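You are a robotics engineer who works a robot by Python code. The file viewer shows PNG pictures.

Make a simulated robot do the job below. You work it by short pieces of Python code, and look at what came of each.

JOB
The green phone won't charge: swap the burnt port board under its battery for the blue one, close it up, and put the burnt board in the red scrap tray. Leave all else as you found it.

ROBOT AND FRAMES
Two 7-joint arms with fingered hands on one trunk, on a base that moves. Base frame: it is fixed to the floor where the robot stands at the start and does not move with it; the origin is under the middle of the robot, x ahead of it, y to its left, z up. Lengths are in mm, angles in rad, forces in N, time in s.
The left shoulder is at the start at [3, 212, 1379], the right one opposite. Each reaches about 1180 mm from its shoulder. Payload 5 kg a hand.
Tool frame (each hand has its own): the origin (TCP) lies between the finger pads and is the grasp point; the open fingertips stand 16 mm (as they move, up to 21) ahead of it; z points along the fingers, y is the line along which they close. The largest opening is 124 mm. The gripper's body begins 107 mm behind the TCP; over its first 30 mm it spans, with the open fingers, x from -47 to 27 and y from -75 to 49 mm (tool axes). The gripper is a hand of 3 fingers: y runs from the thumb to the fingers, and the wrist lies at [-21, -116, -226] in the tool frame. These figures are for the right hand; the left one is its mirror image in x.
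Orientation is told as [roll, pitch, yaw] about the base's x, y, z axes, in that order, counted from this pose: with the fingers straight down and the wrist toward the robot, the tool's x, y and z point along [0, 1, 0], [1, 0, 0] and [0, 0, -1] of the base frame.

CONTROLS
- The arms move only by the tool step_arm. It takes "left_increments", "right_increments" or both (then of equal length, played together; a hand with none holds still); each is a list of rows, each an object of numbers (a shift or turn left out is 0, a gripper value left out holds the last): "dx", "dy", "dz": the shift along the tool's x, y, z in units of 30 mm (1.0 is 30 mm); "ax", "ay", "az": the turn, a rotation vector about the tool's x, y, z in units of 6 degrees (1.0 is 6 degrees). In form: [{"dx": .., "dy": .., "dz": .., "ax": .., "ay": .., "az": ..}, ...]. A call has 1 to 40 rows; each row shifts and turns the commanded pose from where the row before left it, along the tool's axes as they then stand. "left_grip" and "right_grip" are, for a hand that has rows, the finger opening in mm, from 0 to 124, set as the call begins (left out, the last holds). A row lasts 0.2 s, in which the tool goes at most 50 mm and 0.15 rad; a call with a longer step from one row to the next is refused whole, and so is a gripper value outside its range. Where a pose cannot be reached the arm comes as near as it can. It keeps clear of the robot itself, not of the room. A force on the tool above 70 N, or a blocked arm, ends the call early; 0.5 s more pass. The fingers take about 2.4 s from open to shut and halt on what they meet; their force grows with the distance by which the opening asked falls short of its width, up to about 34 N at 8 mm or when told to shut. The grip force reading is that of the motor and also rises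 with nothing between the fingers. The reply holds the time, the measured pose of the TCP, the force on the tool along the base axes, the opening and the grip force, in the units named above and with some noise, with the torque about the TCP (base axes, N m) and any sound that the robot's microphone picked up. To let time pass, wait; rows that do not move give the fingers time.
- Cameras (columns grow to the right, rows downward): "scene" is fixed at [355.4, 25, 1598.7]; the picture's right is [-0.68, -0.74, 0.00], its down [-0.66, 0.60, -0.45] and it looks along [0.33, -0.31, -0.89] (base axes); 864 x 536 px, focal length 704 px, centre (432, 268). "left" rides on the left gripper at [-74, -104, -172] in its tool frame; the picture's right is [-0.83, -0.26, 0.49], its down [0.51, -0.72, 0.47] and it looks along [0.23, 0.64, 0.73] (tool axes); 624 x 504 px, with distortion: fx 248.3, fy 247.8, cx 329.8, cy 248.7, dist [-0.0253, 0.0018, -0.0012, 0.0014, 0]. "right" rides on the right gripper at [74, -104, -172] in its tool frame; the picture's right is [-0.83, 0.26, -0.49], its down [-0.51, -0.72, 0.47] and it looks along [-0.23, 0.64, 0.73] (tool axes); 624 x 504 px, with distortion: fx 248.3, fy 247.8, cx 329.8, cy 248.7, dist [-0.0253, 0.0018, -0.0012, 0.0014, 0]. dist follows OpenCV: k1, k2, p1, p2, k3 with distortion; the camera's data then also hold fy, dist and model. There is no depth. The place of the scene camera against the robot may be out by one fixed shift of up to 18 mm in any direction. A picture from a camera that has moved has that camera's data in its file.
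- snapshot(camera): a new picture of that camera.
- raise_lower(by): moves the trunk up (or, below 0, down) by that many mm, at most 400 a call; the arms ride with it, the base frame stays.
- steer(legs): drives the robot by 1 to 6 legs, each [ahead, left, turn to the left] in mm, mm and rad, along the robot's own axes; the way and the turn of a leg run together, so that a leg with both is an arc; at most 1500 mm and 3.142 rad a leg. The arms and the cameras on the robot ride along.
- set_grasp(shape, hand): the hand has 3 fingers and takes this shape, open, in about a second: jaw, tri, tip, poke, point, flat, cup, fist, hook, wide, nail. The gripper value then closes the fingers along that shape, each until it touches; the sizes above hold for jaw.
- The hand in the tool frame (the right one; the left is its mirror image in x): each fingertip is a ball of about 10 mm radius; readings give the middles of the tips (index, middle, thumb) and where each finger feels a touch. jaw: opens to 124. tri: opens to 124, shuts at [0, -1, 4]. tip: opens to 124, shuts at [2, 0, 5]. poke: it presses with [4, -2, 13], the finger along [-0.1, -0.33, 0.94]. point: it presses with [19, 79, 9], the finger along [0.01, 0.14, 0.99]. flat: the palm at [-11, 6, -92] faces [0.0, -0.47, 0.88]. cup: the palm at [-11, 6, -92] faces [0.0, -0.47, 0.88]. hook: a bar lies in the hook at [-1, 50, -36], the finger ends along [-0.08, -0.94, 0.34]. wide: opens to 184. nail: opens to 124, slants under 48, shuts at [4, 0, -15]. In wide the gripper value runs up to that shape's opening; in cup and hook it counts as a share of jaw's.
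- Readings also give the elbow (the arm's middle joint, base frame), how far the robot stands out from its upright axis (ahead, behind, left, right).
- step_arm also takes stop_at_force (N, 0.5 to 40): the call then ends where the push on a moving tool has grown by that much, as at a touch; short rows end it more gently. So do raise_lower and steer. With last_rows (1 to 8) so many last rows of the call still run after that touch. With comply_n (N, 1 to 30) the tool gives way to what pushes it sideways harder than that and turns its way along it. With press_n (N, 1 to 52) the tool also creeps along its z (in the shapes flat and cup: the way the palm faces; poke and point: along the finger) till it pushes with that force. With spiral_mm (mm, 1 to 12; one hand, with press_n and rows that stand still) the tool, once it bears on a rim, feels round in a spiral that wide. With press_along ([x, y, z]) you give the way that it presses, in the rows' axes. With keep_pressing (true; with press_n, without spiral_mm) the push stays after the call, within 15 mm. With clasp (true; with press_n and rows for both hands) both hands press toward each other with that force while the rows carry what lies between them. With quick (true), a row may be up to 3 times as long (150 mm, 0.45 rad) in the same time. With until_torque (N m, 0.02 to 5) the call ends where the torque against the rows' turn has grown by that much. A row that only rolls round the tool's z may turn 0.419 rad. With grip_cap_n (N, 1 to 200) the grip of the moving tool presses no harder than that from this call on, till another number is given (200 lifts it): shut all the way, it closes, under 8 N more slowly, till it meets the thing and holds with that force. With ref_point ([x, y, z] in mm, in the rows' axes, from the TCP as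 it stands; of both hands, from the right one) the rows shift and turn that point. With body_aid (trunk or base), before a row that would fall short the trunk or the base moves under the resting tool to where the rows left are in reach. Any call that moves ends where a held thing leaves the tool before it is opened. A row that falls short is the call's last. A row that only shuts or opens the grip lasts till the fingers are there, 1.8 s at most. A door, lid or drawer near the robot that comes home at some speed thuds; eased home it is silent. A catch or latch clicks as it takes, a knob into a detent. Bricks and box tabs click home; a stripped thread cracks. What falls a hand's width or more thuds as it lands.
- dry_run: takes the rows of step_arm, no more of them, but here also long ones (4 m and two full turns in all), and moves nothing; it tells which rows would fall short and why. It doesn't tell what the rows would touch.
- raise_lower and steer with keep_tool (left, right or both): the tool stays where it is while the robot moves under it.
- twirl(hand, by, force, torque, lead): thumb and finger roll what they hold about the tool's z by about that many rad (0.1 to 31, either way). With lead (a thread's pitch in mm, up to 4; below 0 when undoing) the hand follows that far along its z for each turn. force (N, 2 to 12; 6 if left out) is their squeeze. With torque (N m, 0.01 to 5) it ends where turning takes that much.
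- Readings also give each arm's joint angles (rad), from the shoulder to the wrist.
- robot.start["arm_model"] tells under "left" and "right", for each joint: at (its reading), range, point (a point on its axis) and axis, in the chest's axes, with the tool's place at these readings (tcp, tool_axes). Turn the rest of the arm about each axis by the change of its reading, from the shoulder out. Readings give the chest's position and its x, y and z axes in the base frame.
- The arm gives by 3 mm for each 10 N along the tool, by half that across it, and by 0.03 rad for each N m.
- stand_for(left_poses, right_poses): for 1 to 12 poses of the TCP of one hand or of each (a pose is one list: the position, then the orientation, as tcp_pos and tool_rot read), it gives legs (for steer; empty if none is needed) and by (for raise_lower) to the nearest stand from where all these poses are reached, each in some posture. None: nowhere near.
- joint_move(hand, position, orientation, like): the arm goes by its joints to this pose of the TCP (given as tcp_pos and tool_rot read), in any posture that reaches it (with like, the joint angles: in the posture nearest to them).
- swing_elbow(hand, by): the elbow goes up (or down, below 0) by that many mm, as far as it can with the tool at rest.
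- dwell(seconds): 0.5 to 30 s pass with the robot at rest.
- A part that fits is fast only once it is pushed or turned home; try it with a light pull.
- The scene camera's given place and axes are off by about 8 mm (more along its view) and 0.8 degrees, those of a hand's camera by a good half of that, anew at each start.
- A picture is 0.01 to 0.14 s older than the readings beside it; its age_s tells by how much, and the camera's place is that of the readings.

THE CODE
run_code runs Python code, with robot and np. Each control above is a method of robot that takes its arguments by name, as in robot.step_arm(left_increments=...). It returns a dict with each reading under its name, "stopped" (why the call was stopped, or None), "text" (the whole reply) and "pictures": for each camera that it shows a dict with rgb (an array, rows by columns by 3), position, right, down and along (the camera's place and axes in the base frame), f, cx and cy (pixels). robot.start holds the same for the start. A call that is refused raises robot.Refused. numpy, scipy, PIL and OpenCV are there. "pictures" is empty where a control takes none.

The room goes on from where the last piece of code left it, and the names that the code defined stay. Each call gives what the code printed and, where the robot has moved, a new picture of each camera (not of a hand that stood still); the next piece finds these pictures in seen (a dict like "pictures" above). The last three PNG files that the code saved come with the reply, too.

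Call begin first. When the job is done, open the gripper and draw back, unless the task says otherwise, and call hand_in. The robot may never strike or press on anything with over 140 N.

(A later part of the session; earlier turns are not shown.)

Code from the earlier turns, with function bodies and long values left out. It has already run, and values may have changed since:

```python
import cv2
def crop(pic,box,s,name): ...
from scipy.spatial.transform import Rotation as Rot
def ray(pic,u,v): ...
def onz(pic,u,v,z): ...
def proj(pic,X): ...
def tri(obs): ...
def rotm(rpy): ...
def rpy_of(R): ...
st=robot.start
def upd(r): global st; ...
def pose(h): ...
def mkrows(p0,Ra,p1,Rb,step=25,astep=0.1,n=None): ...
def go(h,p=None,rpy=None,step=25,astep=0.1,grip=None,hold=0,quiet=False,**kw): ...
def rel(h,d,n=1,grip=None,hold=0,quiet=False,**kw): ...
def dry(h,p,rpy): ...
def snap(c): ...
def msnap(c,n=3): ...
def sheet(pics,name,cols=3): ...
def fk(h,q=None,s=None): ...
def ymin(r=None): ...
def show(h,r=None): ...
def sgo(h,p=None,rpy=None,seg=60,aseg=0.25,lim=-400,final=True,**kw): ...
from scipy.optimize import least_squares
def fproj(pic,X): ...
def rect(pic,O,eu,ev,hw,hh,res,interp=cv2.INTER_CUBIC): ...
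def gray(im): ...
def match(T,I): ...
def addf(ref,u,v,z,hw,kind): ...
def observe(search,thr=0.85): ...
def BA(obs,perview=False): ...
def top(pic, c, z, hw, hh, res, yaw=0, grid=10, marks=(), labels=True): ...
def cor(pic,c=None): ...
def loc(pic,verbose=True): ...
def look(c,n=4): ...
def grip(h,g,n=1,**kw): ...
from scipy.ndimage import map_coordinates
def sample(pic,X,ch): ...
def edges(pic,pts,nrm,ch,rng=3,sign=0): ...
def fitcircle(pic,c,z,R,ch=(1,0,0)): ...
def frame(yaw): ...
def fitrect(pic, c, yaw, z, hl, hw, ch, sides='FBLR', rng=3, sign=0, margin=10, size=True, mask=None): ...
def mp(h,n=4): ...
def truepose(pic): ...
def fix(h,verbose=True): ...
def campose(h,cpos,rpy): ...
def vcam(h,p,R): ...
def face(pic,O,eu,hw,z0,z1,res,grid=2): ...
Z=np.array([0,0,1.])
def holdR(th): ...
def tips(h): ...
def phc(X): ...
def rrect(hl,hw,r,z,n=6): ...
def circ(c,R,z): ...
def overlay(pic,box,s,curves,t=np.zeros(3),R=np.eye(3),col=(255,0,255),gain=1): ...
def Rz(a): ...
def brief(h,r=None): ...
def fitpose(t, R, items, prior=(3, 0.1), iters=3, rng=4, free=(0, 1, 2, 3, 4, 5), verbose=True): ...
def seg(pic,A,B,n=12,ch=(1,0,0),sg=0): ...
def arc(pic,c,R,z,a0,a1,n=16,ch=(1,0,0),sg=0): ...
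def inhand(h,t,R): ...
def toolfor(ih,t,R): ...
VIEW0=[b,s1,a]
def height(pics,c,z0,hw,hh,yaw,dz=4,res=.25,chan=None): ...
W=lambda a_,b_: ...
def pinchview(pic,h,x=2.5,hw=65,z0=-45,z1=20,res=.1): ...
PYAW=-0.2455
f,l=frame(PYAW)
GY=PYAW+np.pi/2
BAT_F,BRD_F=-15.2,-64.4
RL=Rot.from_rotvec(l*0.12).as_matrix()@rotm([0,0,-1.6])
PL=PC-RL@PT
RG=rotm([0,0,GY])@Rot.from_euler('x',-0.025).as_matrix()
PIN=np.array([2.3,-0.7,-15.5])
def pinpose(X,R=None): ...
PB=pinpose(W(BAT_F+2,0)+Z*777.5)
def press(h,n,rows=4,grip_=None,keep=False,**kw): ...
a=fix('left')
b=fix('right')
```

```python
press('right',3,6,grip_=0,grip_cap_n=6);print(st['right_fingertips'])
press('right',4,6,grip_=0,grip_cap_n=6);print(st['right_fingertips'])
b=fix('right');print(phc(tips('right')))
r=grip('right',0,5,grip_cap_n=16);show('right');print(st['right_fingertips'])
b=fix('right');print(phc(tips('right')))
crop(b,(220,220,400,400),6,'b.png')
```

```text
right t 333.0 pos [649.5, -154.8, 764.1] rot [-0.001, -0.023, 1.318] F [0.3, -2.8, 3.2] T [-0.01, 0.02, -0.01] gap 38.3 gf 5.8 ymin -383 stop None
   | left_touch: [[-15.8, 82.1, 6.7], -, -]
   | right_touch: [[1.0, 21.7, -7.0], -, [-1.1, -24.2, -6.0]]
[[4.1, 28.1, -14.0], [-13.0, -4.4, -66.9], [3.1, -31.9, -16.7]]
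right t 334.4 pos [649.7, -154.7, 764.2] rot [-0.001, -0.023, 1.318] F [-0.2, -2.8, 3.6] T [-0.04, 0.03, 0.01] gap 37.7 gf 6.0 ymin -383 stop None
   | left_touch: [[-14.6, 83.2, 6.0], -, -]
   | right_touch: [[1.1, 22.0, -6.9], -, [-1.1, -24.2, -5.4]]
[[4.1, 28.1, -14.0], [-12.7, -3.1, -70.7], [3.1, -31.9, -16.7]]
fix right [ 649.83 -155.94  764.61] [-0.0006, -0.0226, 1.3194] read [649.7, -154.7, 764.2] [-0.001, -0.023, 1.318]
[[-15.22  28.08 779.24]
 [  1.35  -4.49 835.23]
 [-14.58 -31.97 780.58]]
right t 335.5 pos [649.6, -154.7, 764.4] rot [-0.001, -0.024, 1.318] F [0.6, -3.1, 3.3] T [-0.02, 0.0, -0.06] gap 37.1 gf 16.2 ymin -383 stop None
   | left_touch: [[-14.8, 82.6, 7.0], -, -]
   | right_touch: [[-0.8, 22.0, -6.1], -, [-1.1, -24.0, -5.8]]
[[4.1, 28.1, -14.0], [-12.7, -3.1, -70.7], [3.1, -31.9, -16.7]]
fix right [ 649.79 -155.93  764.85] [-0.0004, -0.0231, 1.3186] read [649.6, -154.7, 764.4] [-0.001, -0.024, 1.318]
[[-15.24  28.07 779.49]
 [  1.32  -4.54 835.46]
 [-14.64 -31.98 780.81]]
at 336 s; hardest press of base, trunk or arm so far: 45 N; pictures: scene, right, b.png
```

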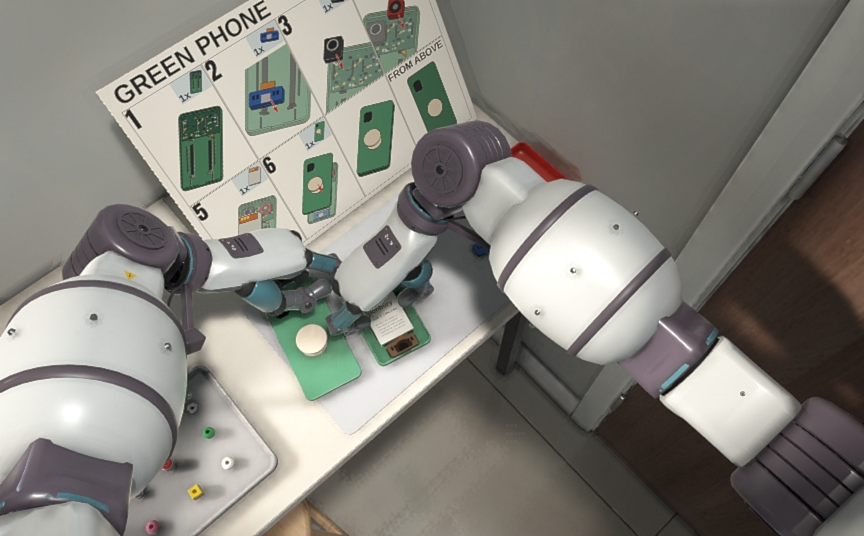

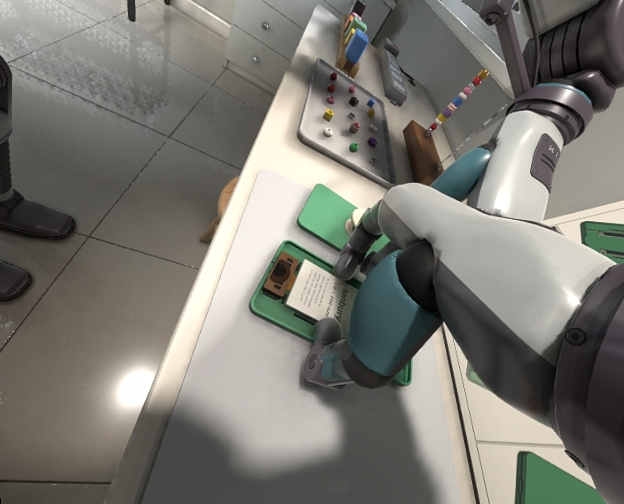

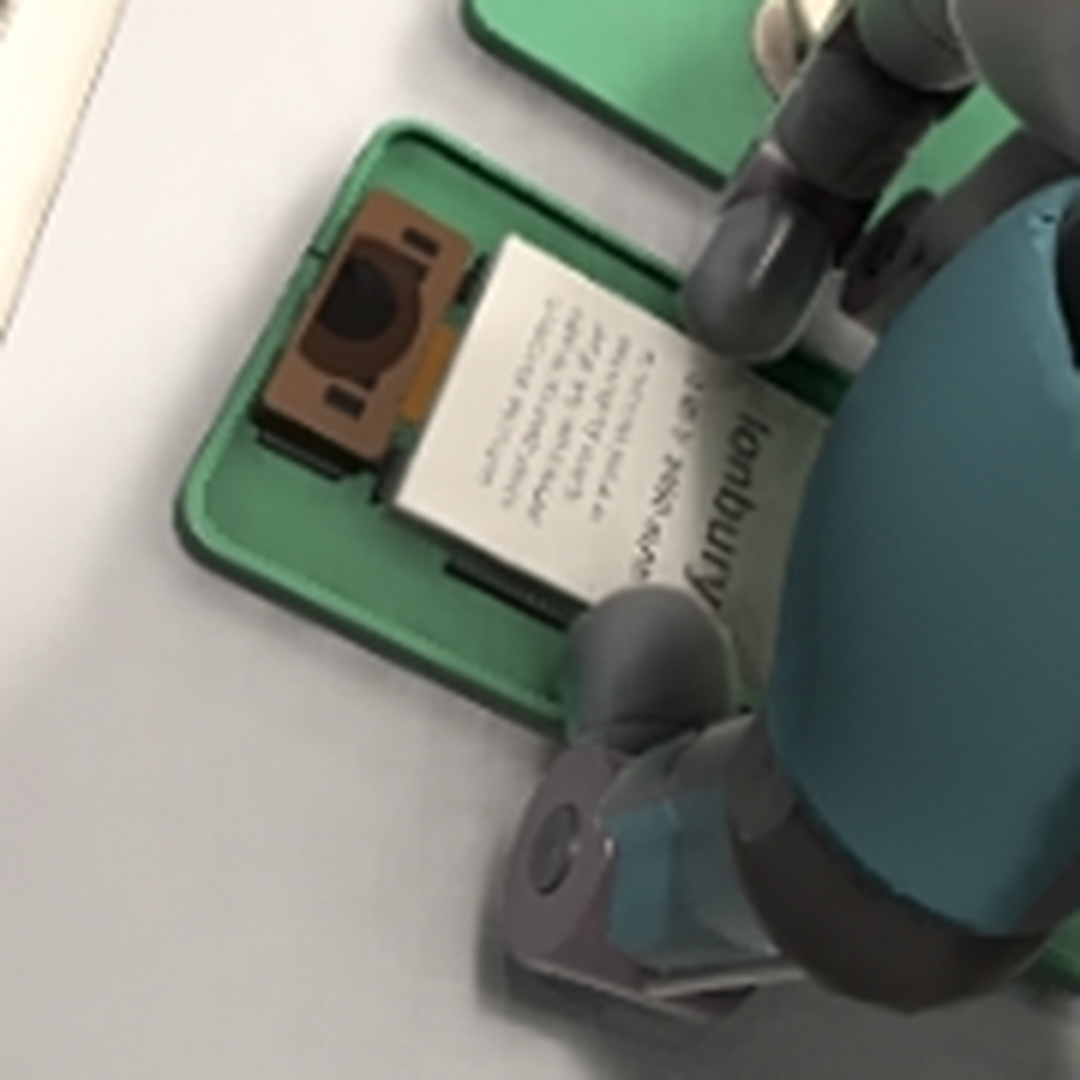

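```python
BATPIC=b;BATPOSE=pose('right')
rel('right',-0.5*l,n=1,hold=2,quiet=True);brief('right')
for i in range(8):
    r=rel('right',[0,0,1],n=1,hold=3,quiet=True);e=brief('right');print('    ',r.get('right_touch'))
    if e or r['right_ft_force'][2]<-8:break
b=fix('right');print(phc(tips('right')),st['right_fingertips']);a=look('left')
crop(b,(220,220,400,400),6,'b.png');crop(a,(310,140,480,290),6,'a.png')
```

```text
right [649.8, -154.9, 764.3] F [-0.6, -1.8, 5.6] T [-0.02, 0.02, -0.02] gap 37.1 | other F [-1.5, 0.4, 14.0] gap 0.0 []
right [649.7, -154.7, 764.5] F [-0.2, -3.0, 2.3] T [-0.04, 0.0, 0.0] gap 37.0 | other F [-1.6, 1.1, 15.7] gap 0.0 []
     [[-1.5, 22.2, -5.8], None, [-1.8, -23.9, -5.9]]
right [650.4, -155.8, 765.9] F [-1.2, -2.2, -1.2] T [-0.03, -0.02, -0.03] gap 36.9 | other F [-1.4, 2.1, 14.8] gap 0.0 []
     [[-1.3, 21.2, -6.2], None, [-0.7, -23.3, -6.3]]
right [649.5, -155.2, 767.9] F [0.5, -0.5, 0.1] T [-0.01, -0.02, 0.0] gap 36.5 | other F [-1.9, 1.8, 14.0] gap 0.0 []
     [[-1.2, 22.2, -5.8], None, [-1.4, -24.2, -5.0]]
right [649.2, -154.9, 767.9] F [-0.5, -3.0, 0.1] T [-0.02, 0.01, -0.01] gap 36.5 | other F [-1.8, 1.2, 15.0] gap 119.1 []
     [[-1.4, 22.0, -7.1], None, [-0.6, -23.3, -4.9]]
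right [650.2, -157.3, 768.6] F [-0.8, -1.8, -1.2] T [0.0, -0.03, 0.07] gap 36.4 | other F [-2.6, 1.5, 15.9] gap 0.1 []
     [[-1.4, 22.0, -6.1], None, [-1.4, -24.6, -4.7]]
right [650.3, -157.3, 768.7] F [-0.9, -1.7, -0.7] T [0.01, 0.04, 0.05] gap 36.4 | other F [-2.4, 2.3, 15.5] gap 0.1 []
     [[-1.8, 22.1, -5.7], None, [-1.6, -24.6, -4.6]]
right [650.1, -155.2, 769.9] F [0.0, -1.6, -0.4] T [-0.02, -0.04, 0.03] gap 36.4 | other F [-1.1, 0.8, 14.0] gap 118.6 []
     [[-1.9, 21.4, -6.4], None, [-2.1, -23.3, -4.5]]
right [650.9, -154.9, 771.1] F [0.6, -0.3, -0.7] T [0.03, 0.01, -0.02] gap 36.3 | other F [-1.2, 1.0, 15.2] gap 118.6 []
     [[-1.7, 22.1, -6.0], None, [-2.5, -23.4, -4.9]]
fix right [ 651.19 -155.01  770.24] [0.0019, -0.0264, 1.3194] read [650.9, -154.9, 771.1] [-0.002, -0.025, 1.319]
[[-14.09  29.25 784.98]
 [  2.62  -3.53 840.81]
 [-13.54 -29.89 785.82]] [[4.1, 28.1, -14.0], [-12.7, -3.1, -70.7], [3.2, -31.0, -16.4]]
loc n 11 med px 0.03 [-0.71  0.48 -0.26] [-0.11 -0.04 -0.  ]
at 343 s; hardest press of base, trunk or arm so far: 45 N; pictures: scene, right, left, b.png, a.png
```

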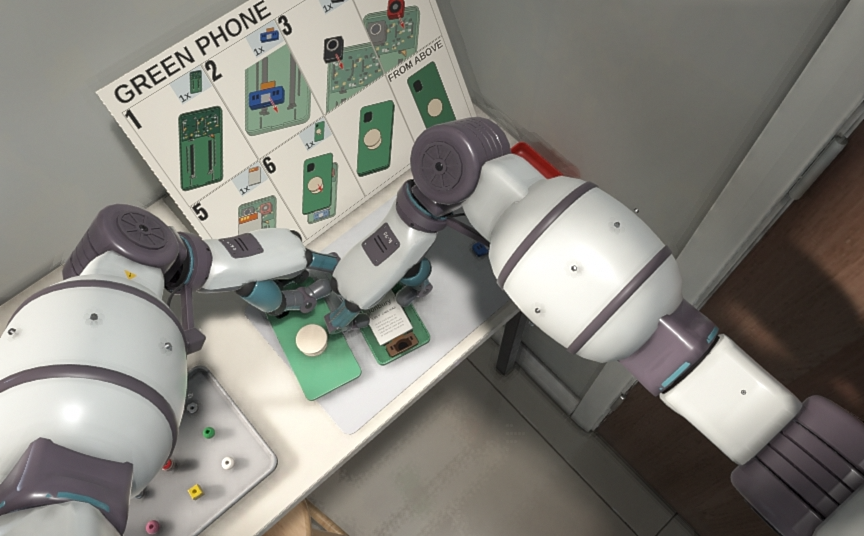

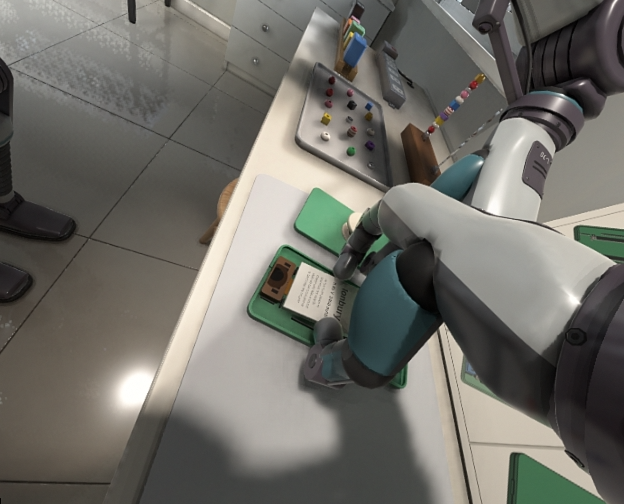

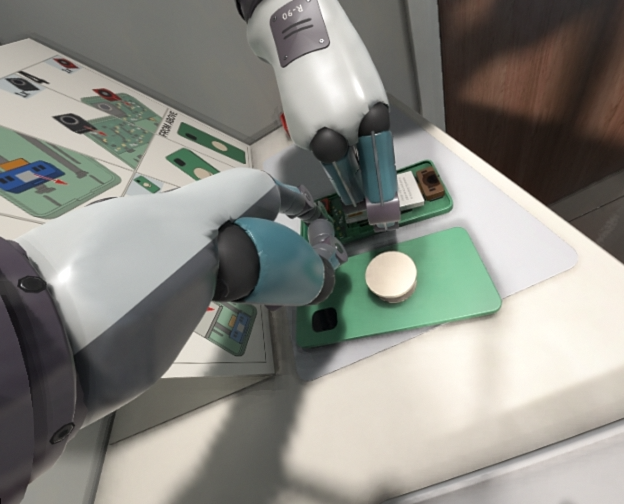

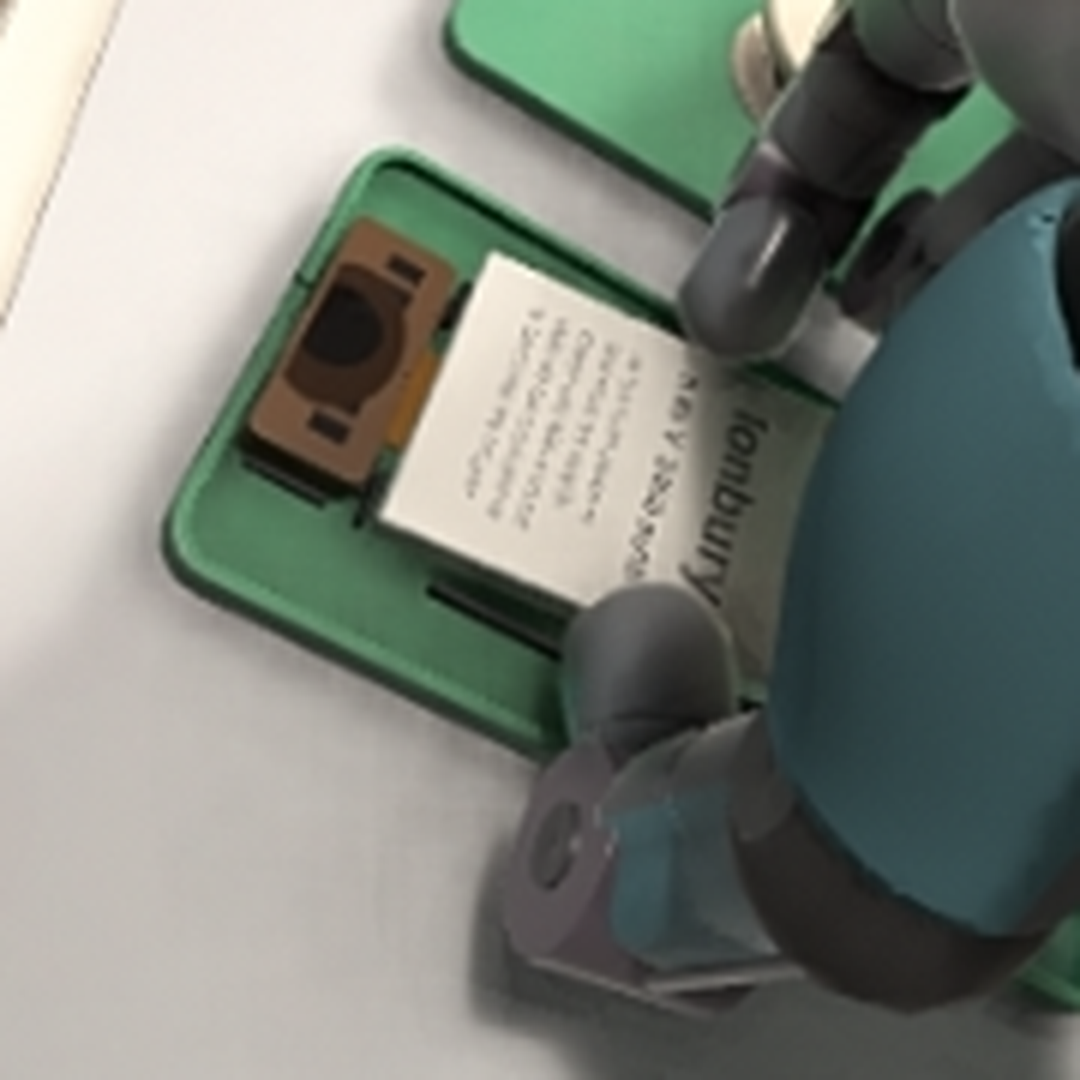

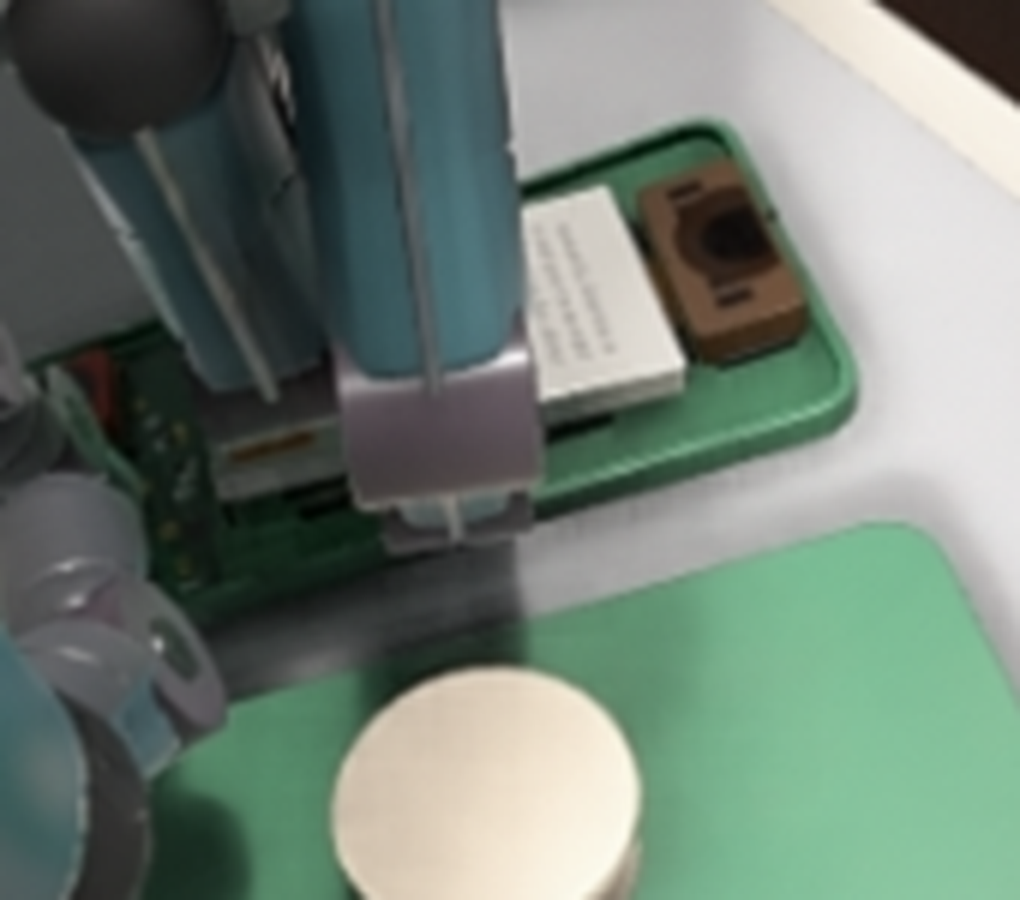

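```python
rel('right',[0,0,14]-4*f,n=6,hold=1,stop_at_force=5)
rel('left',[0,0,30]+5*l,n=6,hold=1)
rel('left',[0,0,50]+50*l,n=4)
rel('right',[0,0,25],n=4,hold=1)
sgo('left',[690,30,880],[0,-0.4,-0.8])
b=fix('right');a=look('left');s1=msnap('scene')
crop(b,(200,220,400,400),6,'b.png');crop(a,(350,120,560,300),6,'a.png')
```

```text
right t 345.0 pos [645.3, -153.1, 782.9] rot [-0.001, -0.025, 1.317] F [-0.1, 0.7, 0.7] T [0.05, -0.01, -0.01] gap 36.3 gf 15.6 ymin -385 stop None
   | left_touch: [[-15.0, 82.7, 7.7], -, -]
   | right_touch: [[-2.1, 22.5, -5.3], -, [-2.3, -24.5, -5.2]]
left t 347.3 pos [732.2, -72.5, 799.2] rot [-0.117, 0.025, -1.6] F [-0.3, -0.9, -0.1] T [0.03, 0.04, 0.03] gap 118.6 gf 0.0 ymin -386 stop None
   | right_touch: [[-2.4, 22.3, -4.2], -, [-2.0, -24.4, -5.1]]
left t 349.0 pos [743.3, -23.7, 848.6] rot [-0.118, 0.025, -1.601] F [0.1, 0.4, -0.5] T [0.0, 0.01, -0.01] gap 118.6 gf 0.1 ymin -385 stop None
   | right_touch: [[-1.6, 21.9, -4.5], -, [-2.2, -23.7, -4.5]]
right t 350.8 pos [647.3, -153.4, 808.6] rot [0.002, -0.026, 1.317] F [0.8, 0.2, -0.7] T [-0.02, 0.0, -0.01] gap 36.3 gf 15.7 ymin -389 stop None
   | right_touch: [[-2.5, 21.7, -4.9], -, [-2.8, -23.5, -4.9]]
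left t 356.8 pos [691.1, 31.6, 881.4] rot [0.003, -0.402, -0.806] F [-0.1, -0.2, 0.3] T [0.01, -0.01, 0.0] gap 118.6 gf 0.0 ymin -389 stop None
   | right_touch: [[-2.1, 21.7, -4.6], -, [-1.0, -24.1, -5.9]]
fix right [ 647.34 -153.79  808.26] [0.0025, -0.0242, 1.3189] read [646.9, -153.5, 808.9] [0.002, -0.024, 1.316]
loc n 24 med px 0.02 [-0.39  0.64  0.06] [-0.04  0.02  0.04]
at 357 s; hardest press of base, trunk or arm so far: 45 N; pictures: scene, right, left, b.png, a.png
```

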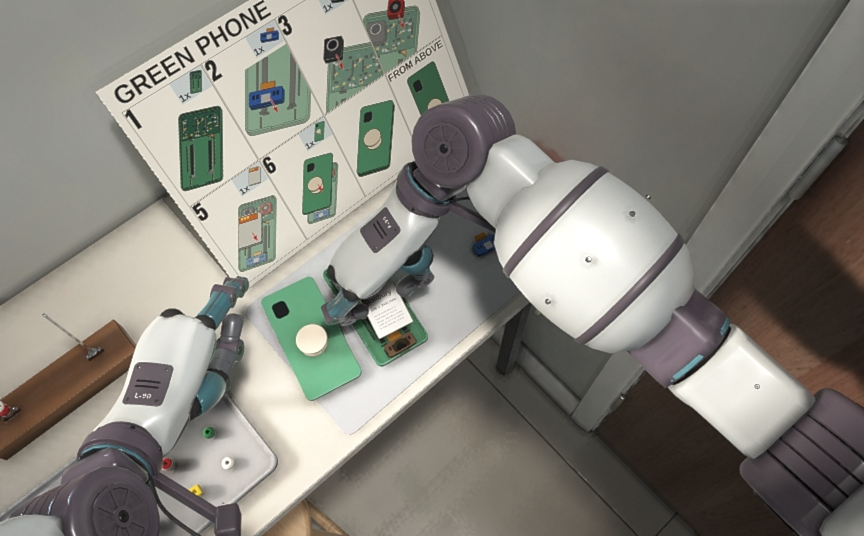

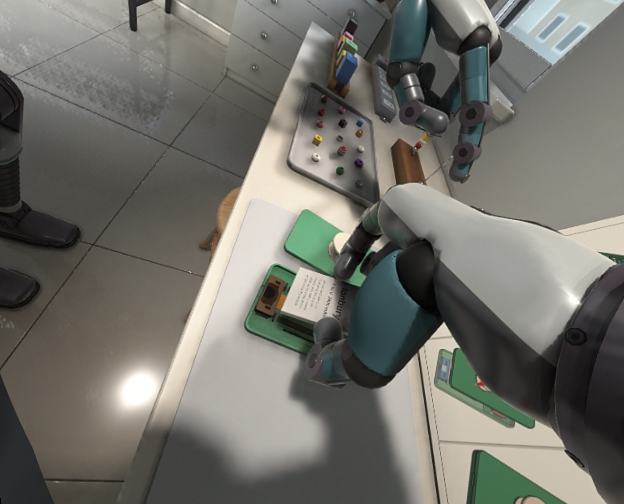

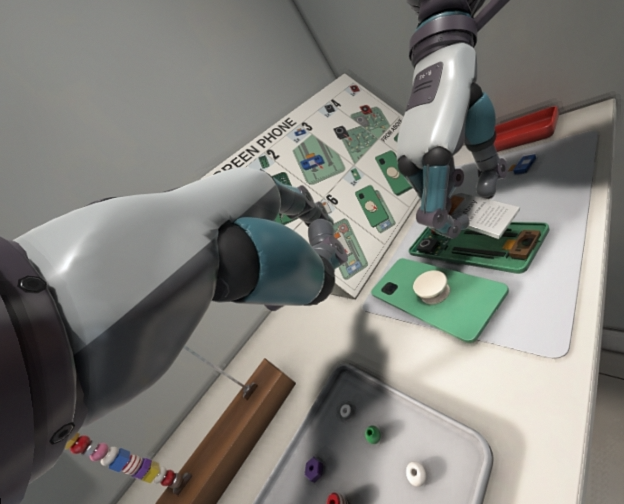

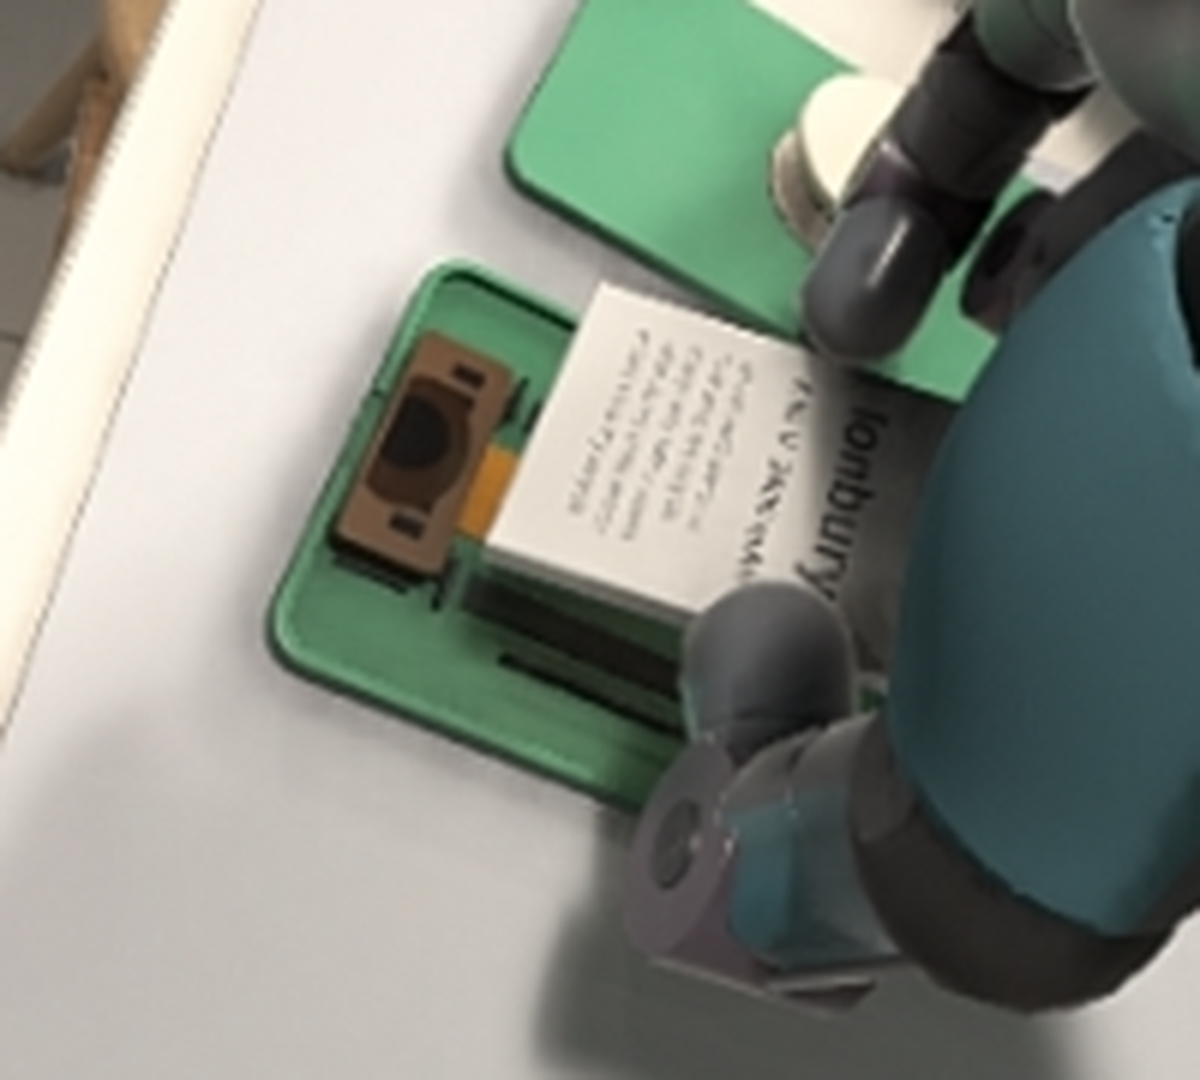

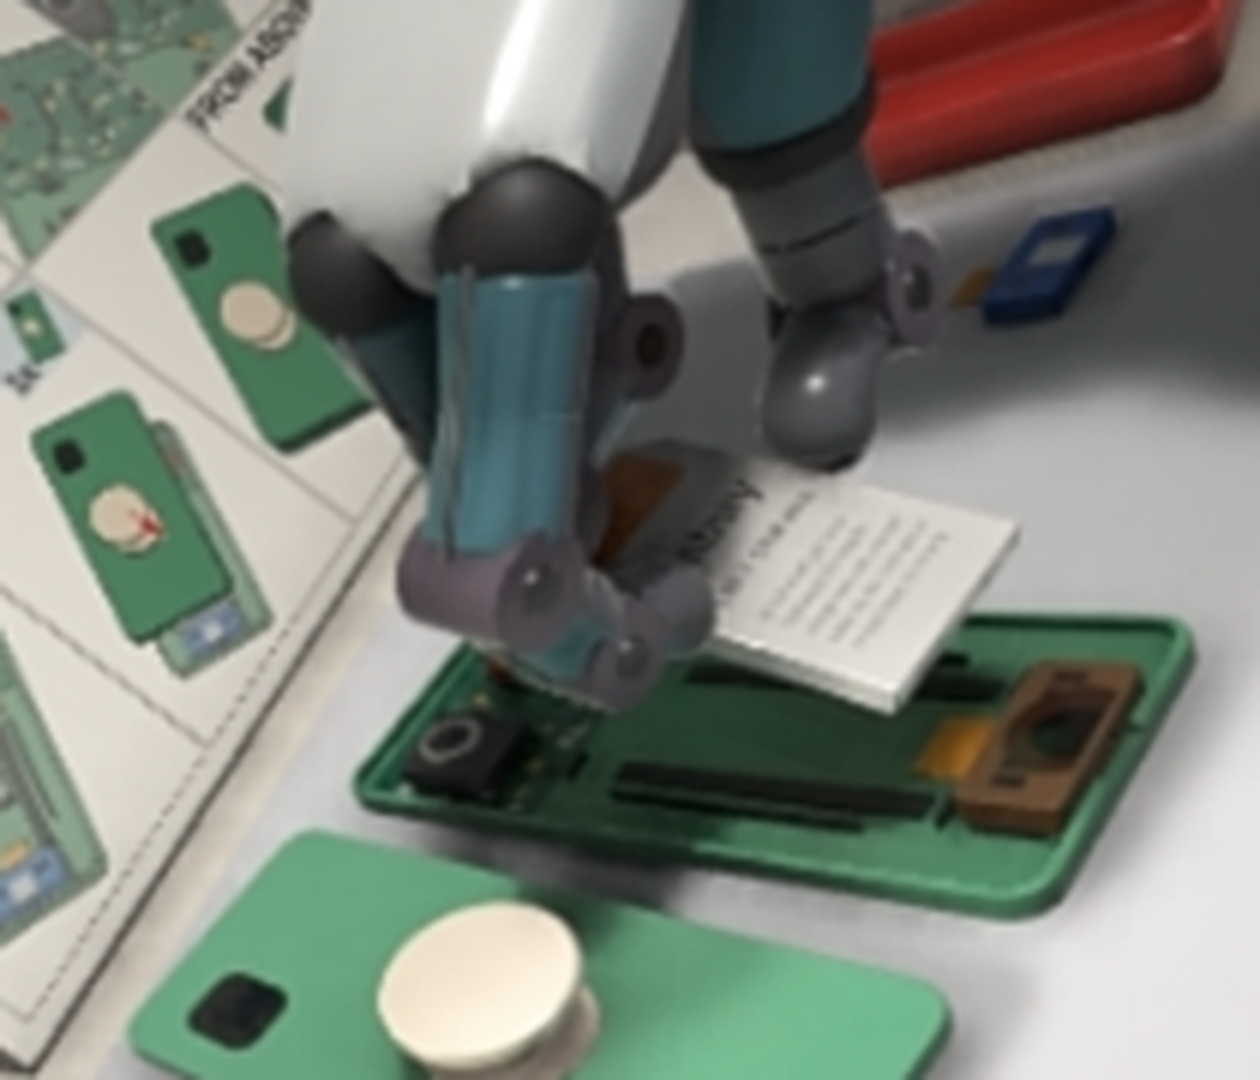

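```python
HB,WB,TB=36.7,22.8,5.2
BATM=[np.array([[-HB,WB,0],[HB,WB,0],[HB,-WB+7.5,0],[HB-7.5,-WB,0],[-HB,-WB,0],[-HB,WB,0]]),np.array([[-HB,WB,-TB],[HB,WB,-TB],[HB,-WB,-TB],[-HB,-WB,-TB],[-HB,WB,-TB]])]
p,Rh=pose('right');Rb=Rz(PYAW)@Rot.from_euler('y',-0.15).as_matrix();tb=p+Rh@[0,-1,-6.5]
# template of the label for a photometric fit
TEMPL=VIEW0[4];TT=np.array([646.05,-154.95,772.2]);TR=Rz(-0.2455)
def photofit(t,R,views,templ,tt,tR,free=(0,1,2,3,4,5),blur=(2.0,1.0,0.6),res=0.5):
    # views: (pic,(f0,f1,l0,l1)) patches of the object's top plane (object frame); templ: reference picture with the object at tt,tR
    for bl in blur:
        dat=[]
        for pic,(f0,f1,l0,l1) in views:
            F_,L_=np.meshgrid(np.arange(f0,f1,res),np.arange(l0,l1,res),indexing='ij');X=np.stack([F_,L_,0*F_],-1)
            def samp(q,img,t,R,X=X):
                uv=fproj(q,X@R.T+t);v=map_coordinates(img,[uv[...,1],uv[...,0]],order=1,mode='nearest')
                v=np.log(v+15).astype(np.float32);v=cv2.GaussianBlur(v,(0,0),bl/res)-cv2.GaussianBlur(v,(0,0),4*bl/res);return (v/v.std()).ravel()
            gi=lambda p_:p_['rgb'].astype(float)@[.3,.4,.3]
            dat.append((cor(pic),gi(pic),samp(cor(templ),gi(templ),tt,tR),samp))
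        def rs(x):
            y=np.zeros(6);y[list(free)]=x;R2=Rot.from_rotvec(y[3:]/50).as_matrix()@R
            return np.concatenate([sm(q,img,t+y[:3],R2)-T for q,img,T,sm in dat]+[y*.3])
        r=least_squares(rs,np.zeros(len(free)),diff_step=None,x_scale=1,jac=lambda x:np.stack([(rs(x+e*.1)-rs(x-e*.1))/.2 for e in np.eye(len(free))],1),loss='soft_l1',max_nfev=25)
        y=np.zeros(6);y[list(free)]=r.x;t=t+y[:3];R=Rot.from_rotvec(y[3:]/50).as_matrix()@R
    print('photo',t,np.round(Rot.from_matrix(R).as_euler('xyz'),4).tolist(),'rms %.2f'%r.fun.std())
    return t,R
items=[seg(b,(-HB,WB-2,0),(-HB,-WB+2,0)),seg(b,(-HB+2,WB,0),(-10,WB,0)),seg(b,(-HB+2,-WB,0),(-12,-WB,0)),
       seg(s1,(-HB,WB-2,0),(-HB,-WB+2,0)),seg(s1,(-HB+2,-WB,0),(-15,-WB,0)),seg(s1,(-HB+2,WB,0),(-20,WB,0)),seg(a,(-HB+2,-WB,0),(-12,-WB,0))]
tb,Rb=fitpose(tb,Rb,items,rng=4)
overlay(b,(260,240,380,360),8,BATM,tb,Rb).save('b.png');overlay(a,(430,170,540,260),9,BATM,tb,Rb).save('a.png')
```

```text
pose [ 643.41 -153.43  813.4 ] [0.006, -0.3637, -0.2576] med px 0.15
at 357 s; hardest press of base, trunk or arm so far: 45 N; pictures: b.png, a.png
```

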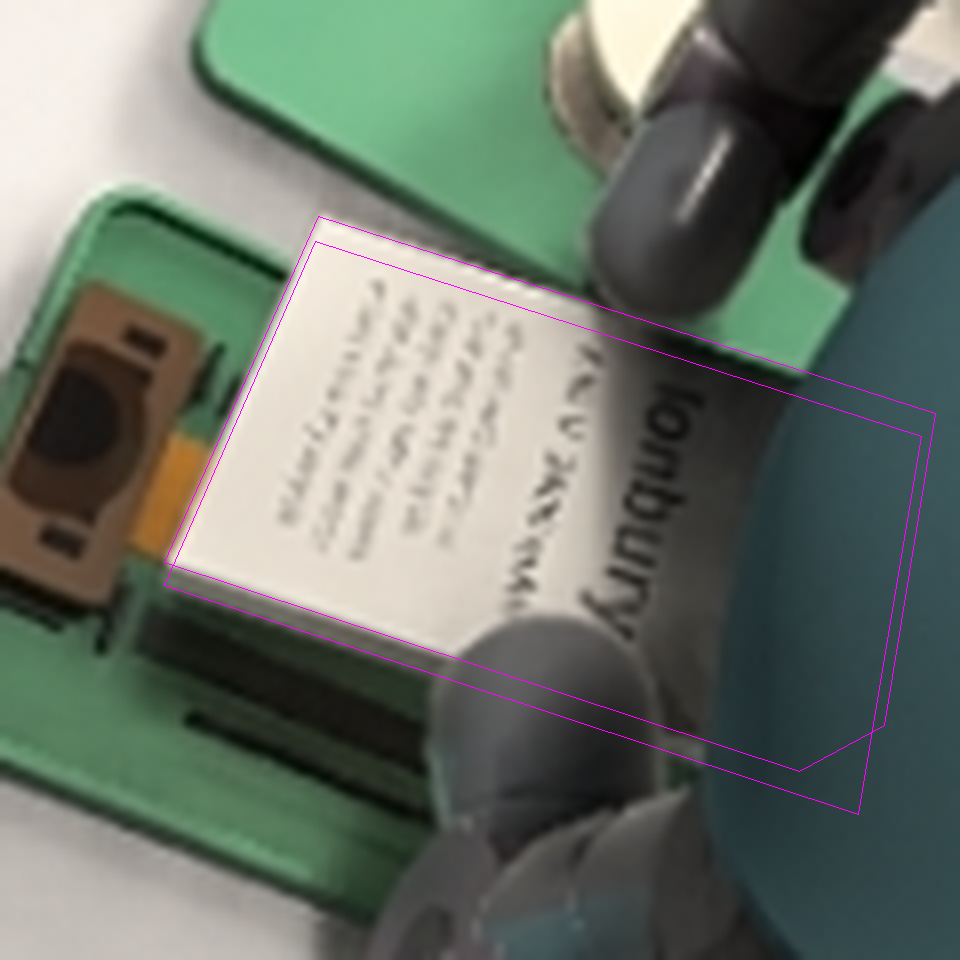

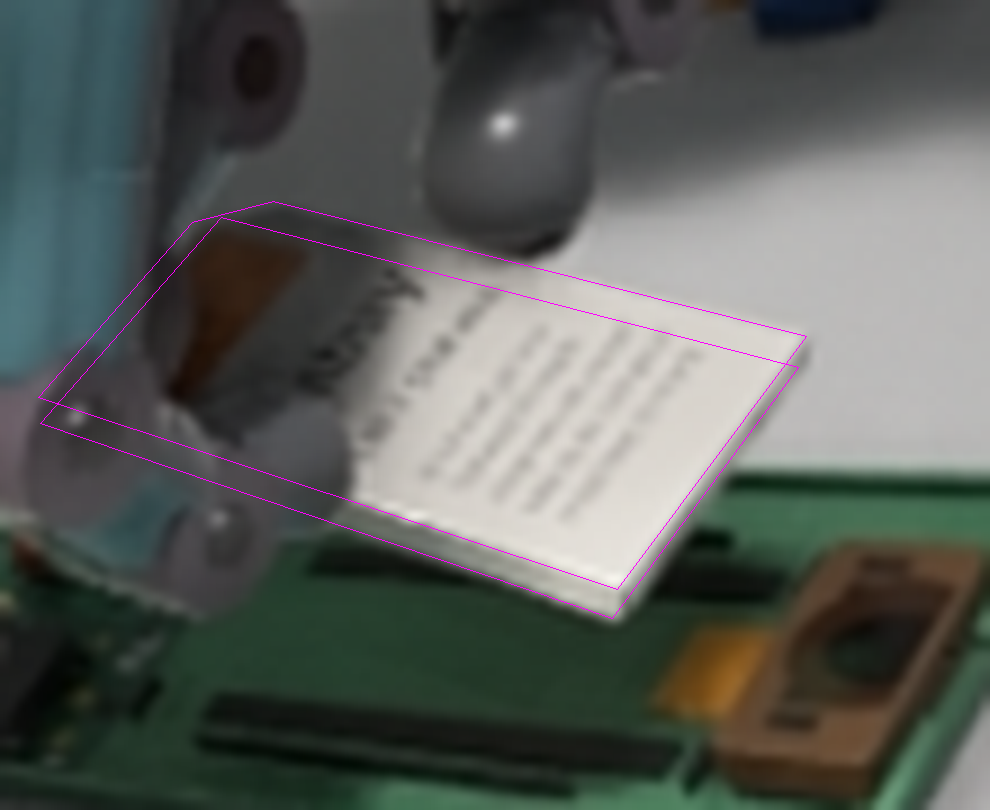

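```python
def RGy(y,t=-0.025): return rotm([0,0,y])@Rot.from_euler('x',t).as_matrix()
p0,Ra=pose('right')
P1=np.array([680,-205,815.]);P2=np.array([718,-290,800.])
rows=mkrows(p0,Ra,P1,RGy(0.55),20,0.09)+mkrows(P1,RGy(0.55),P2,RGy(0.0),15,0.08)
r=upd(robot.step_arm(right_increments=rows));show('right')
b=fix('right');a=look('left');s1=msnap('scene')
crop(b,(230,220,430,400),6,'b.png');crop(a,(420,100,580,240),7,'a.png')
```

```text
right t 360.5 pos [716.1, -289.1, 799.5] rot [0.004, -0.031, -0.003] F [0.3, -0.4, -0.2] T [0.01, -0.01, -0.01] gap 36.3 gf 16.0 ymin -374 stop None
   | right_touch: [[-1.8, 22.4, -4.2], -, [-1.4, -24.1, -5.0]]
fix right [ 716.67 -289.81  800.2 ] [0.0049, -0.0321, -0.004] read [716.1, -289.1, 799.5] [0.004, -0.031, -0.003]
loc n 24 med px 0.03 [-0.7   0.61 -0.23] [-0.1   0.06  0.03]
at 360 s; hardest press of base, trunk or arm so far: 45 N; pictures: scene, right, b.png, a.png
```

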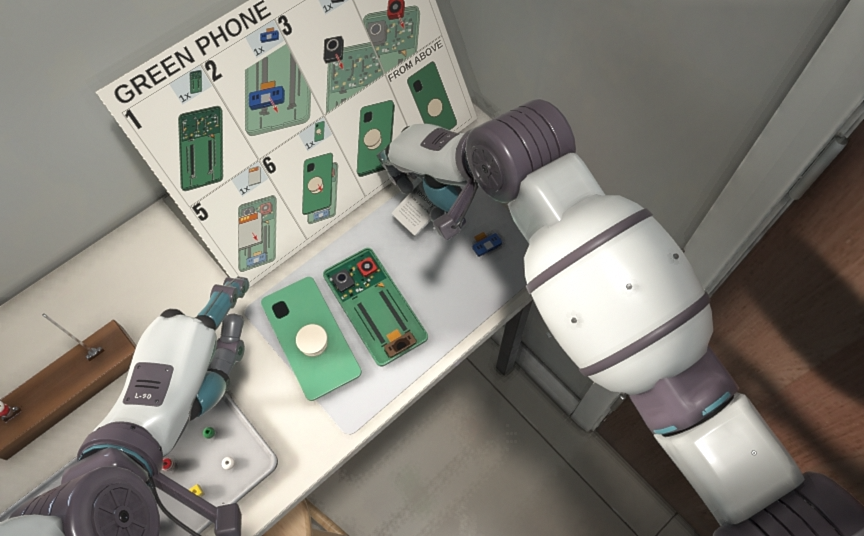

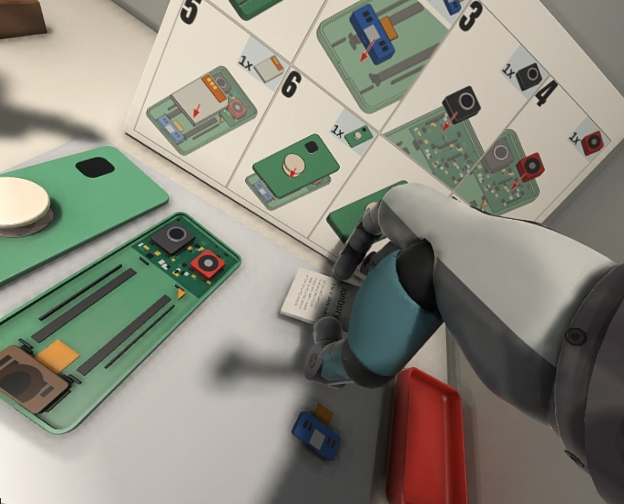

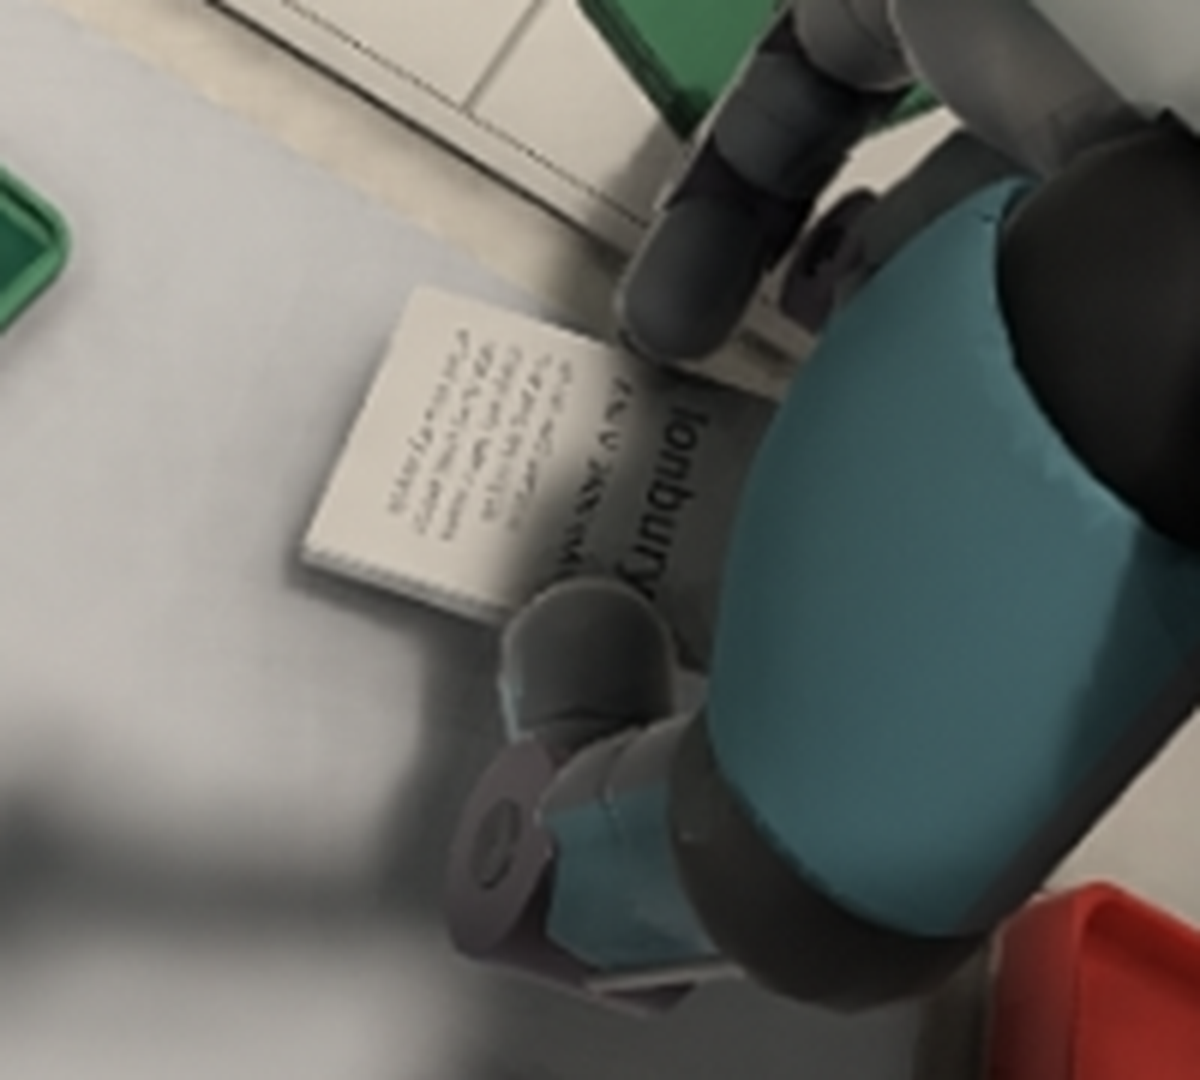

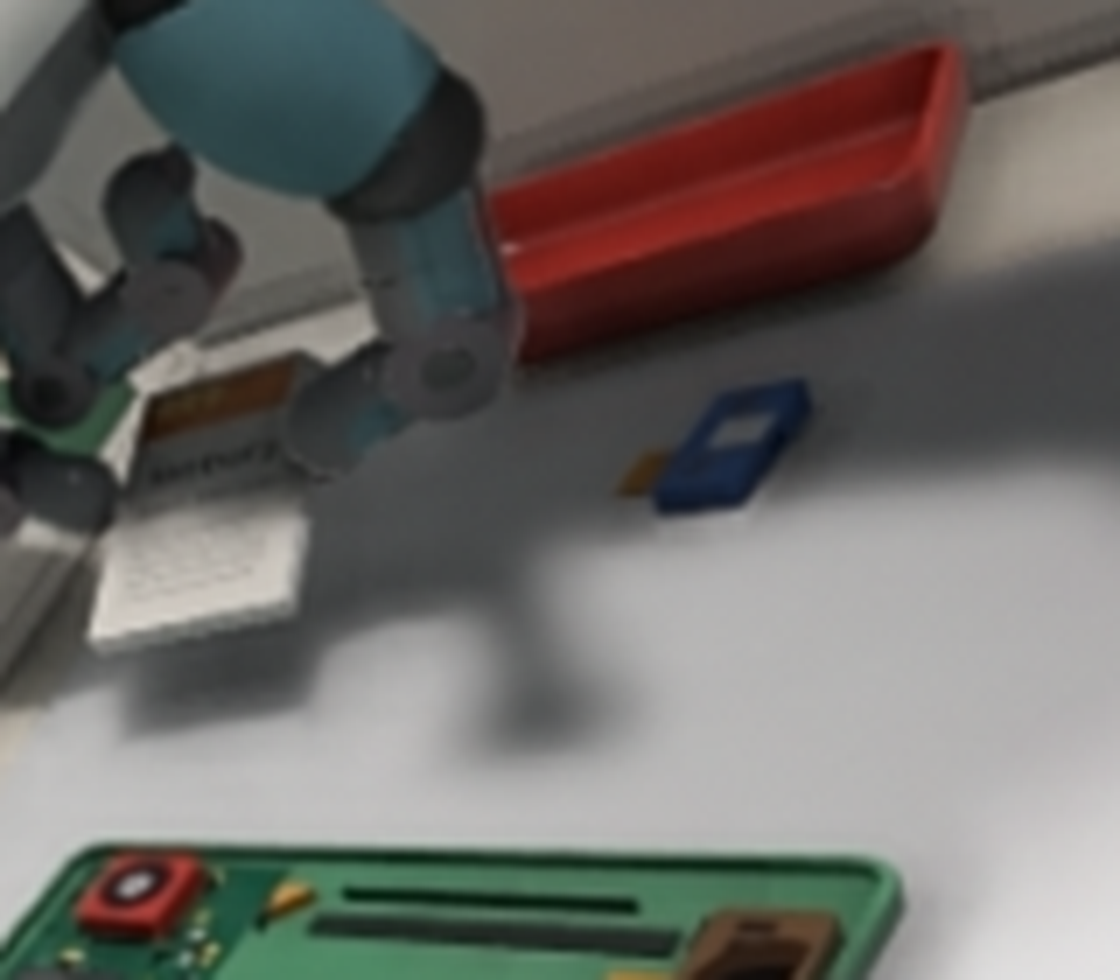

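```python
go('right',[716,-290,778],RGy(0.0),step=5,stop_at_force=4)
for i in range(9):
    r=rel('right',[0,-0.3,-2],n=2,hold=2,quiet=True);brief('right');print('    ',r.get('right_touch'))
    if r['right_ft_force'][2]>2.5 or r['right_tcp_pos'][2]<761.5:break
b=fix('right');a=look('left')
crop(b,(230,220,430,400),6,'b.png');crop(a,(420,100,580,240),7,'a.png')
```

```text
right t 361.9 pos [715.3, -290.5, 779.8] rot [-0.006, -0.024, 0.007] F [-0.7, -0.1, -0.8] T [0.03, 0.03, -0.02] gap 36.3 gf 16.3 ymin -375 stop None
   | right_touch: [[-1.5, 21.9, -4.9], -, [-2.0, -23.9, -4.4]]
right [715.1, -291.0, 778.9] F [0.5, 0.0, 0.6] T [0.05, 0.04, 0.0] gap 36.3 | other F [-0.4, 0.5, 0.3] gap 118.6 []
     [[-1.2, 21.7, -5.3], None, [-2.6, -23.9, -4.6]]
right [715.9, -291.4, 776.9] F [-0.6, -0.8, -0.3] T [0.05, -0.01, 0.01] gap 36.3 | other F [0.0, -0.3, 0.6] gap 118.6 []
     [[-1.9, 22.2, -4.7], None, [-1.5, -23.8, -4.7]]
right [715.8, -291.5, 773.8] F [0.1, 0.7, 0.2] T [-0.03, 0.0, -0.01] gap 36.3 | other F [-0.1, 0.2, -0.9] gap 118.6 []
     [[-1.4, 21.0, -5.4], None, [-2.2, -24.1, -5.6]]
right [715.1, -291.3, 771.7] F [0.5, -0.2, 0.1] T [0.0, 0.05, -0.01] gap 36.3 | other F [-0.1, -0.2, 0.2] gap 118.6 []
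     [[-1.9, 21.6, -5.0], None, [-1.6, -24.1, -4.6]]
right [717.1, -291.9, 770.0] F [0.4, 0.1, -0.6] T [0.04, -0.01, -0.02] gap 36.2 | other F [0.6, 0.0, 0.2] gap 118.6 []
     [[-1.8, 21.8, -5.3], None, [-1.4, -23.8, -4.9]]
right [715.8, -291.3, 766.7] F [0.3, 0.2, 0.6] T [0.0, 0.03, -0.02] gap 36.2 | other F [-0.7, -1.8, -0.2] gap 118.6 []
     [[-2.0, 21.7, -6.3], None, [-2.7, -23.8, -4.9]]
right [715.0, -290.6, 765.6] F [-0.1, -0.4, 0.7] T [0.02, 0.03, 0.01] gap 36.2 | other F [-0.7, -0.3, -0.1] gap 118.6 []
     [[-1.2, 21.8, -5.8], None, [-1.8, -23.6, -4.9]]
right [716.9, -292.5, 764.0] F [1.2, 0.7, 0.6] T [0.0, -0.03, -0.01] gap 36.3 | other F [0.0, 0.9, -0.2] gap 118.6 []
     [[-0.5, 22.3, -6.7], None, [-1.7, -24.1, -4.8]]
right [715.8, -292.5, 761.9] F [0.5, 0.5, 0.9] T [0.06, -0.03, -0.02] gap 36.3 | other F [0.6, 0.3, 0.1] gap 118.6 []
     [[-0.2, 22.6, -6.1], None, [-1.7, -24.2, -4.8]]
fix right [ 716.14 -292.01  761.52] [-0.0034, -0.0268, 0.0061] read [715.8, -292.5, 761.9] [-0.004, -0.024, 0.007]
loc n 26 med px 0.03 [-0.68  0.49 -0.4 ] [-0.12  0.08  0.02]
at 370 s; hardest press of base, trunk or arm so far: 45 N; pictures: scene, right, b.png, a.png
```

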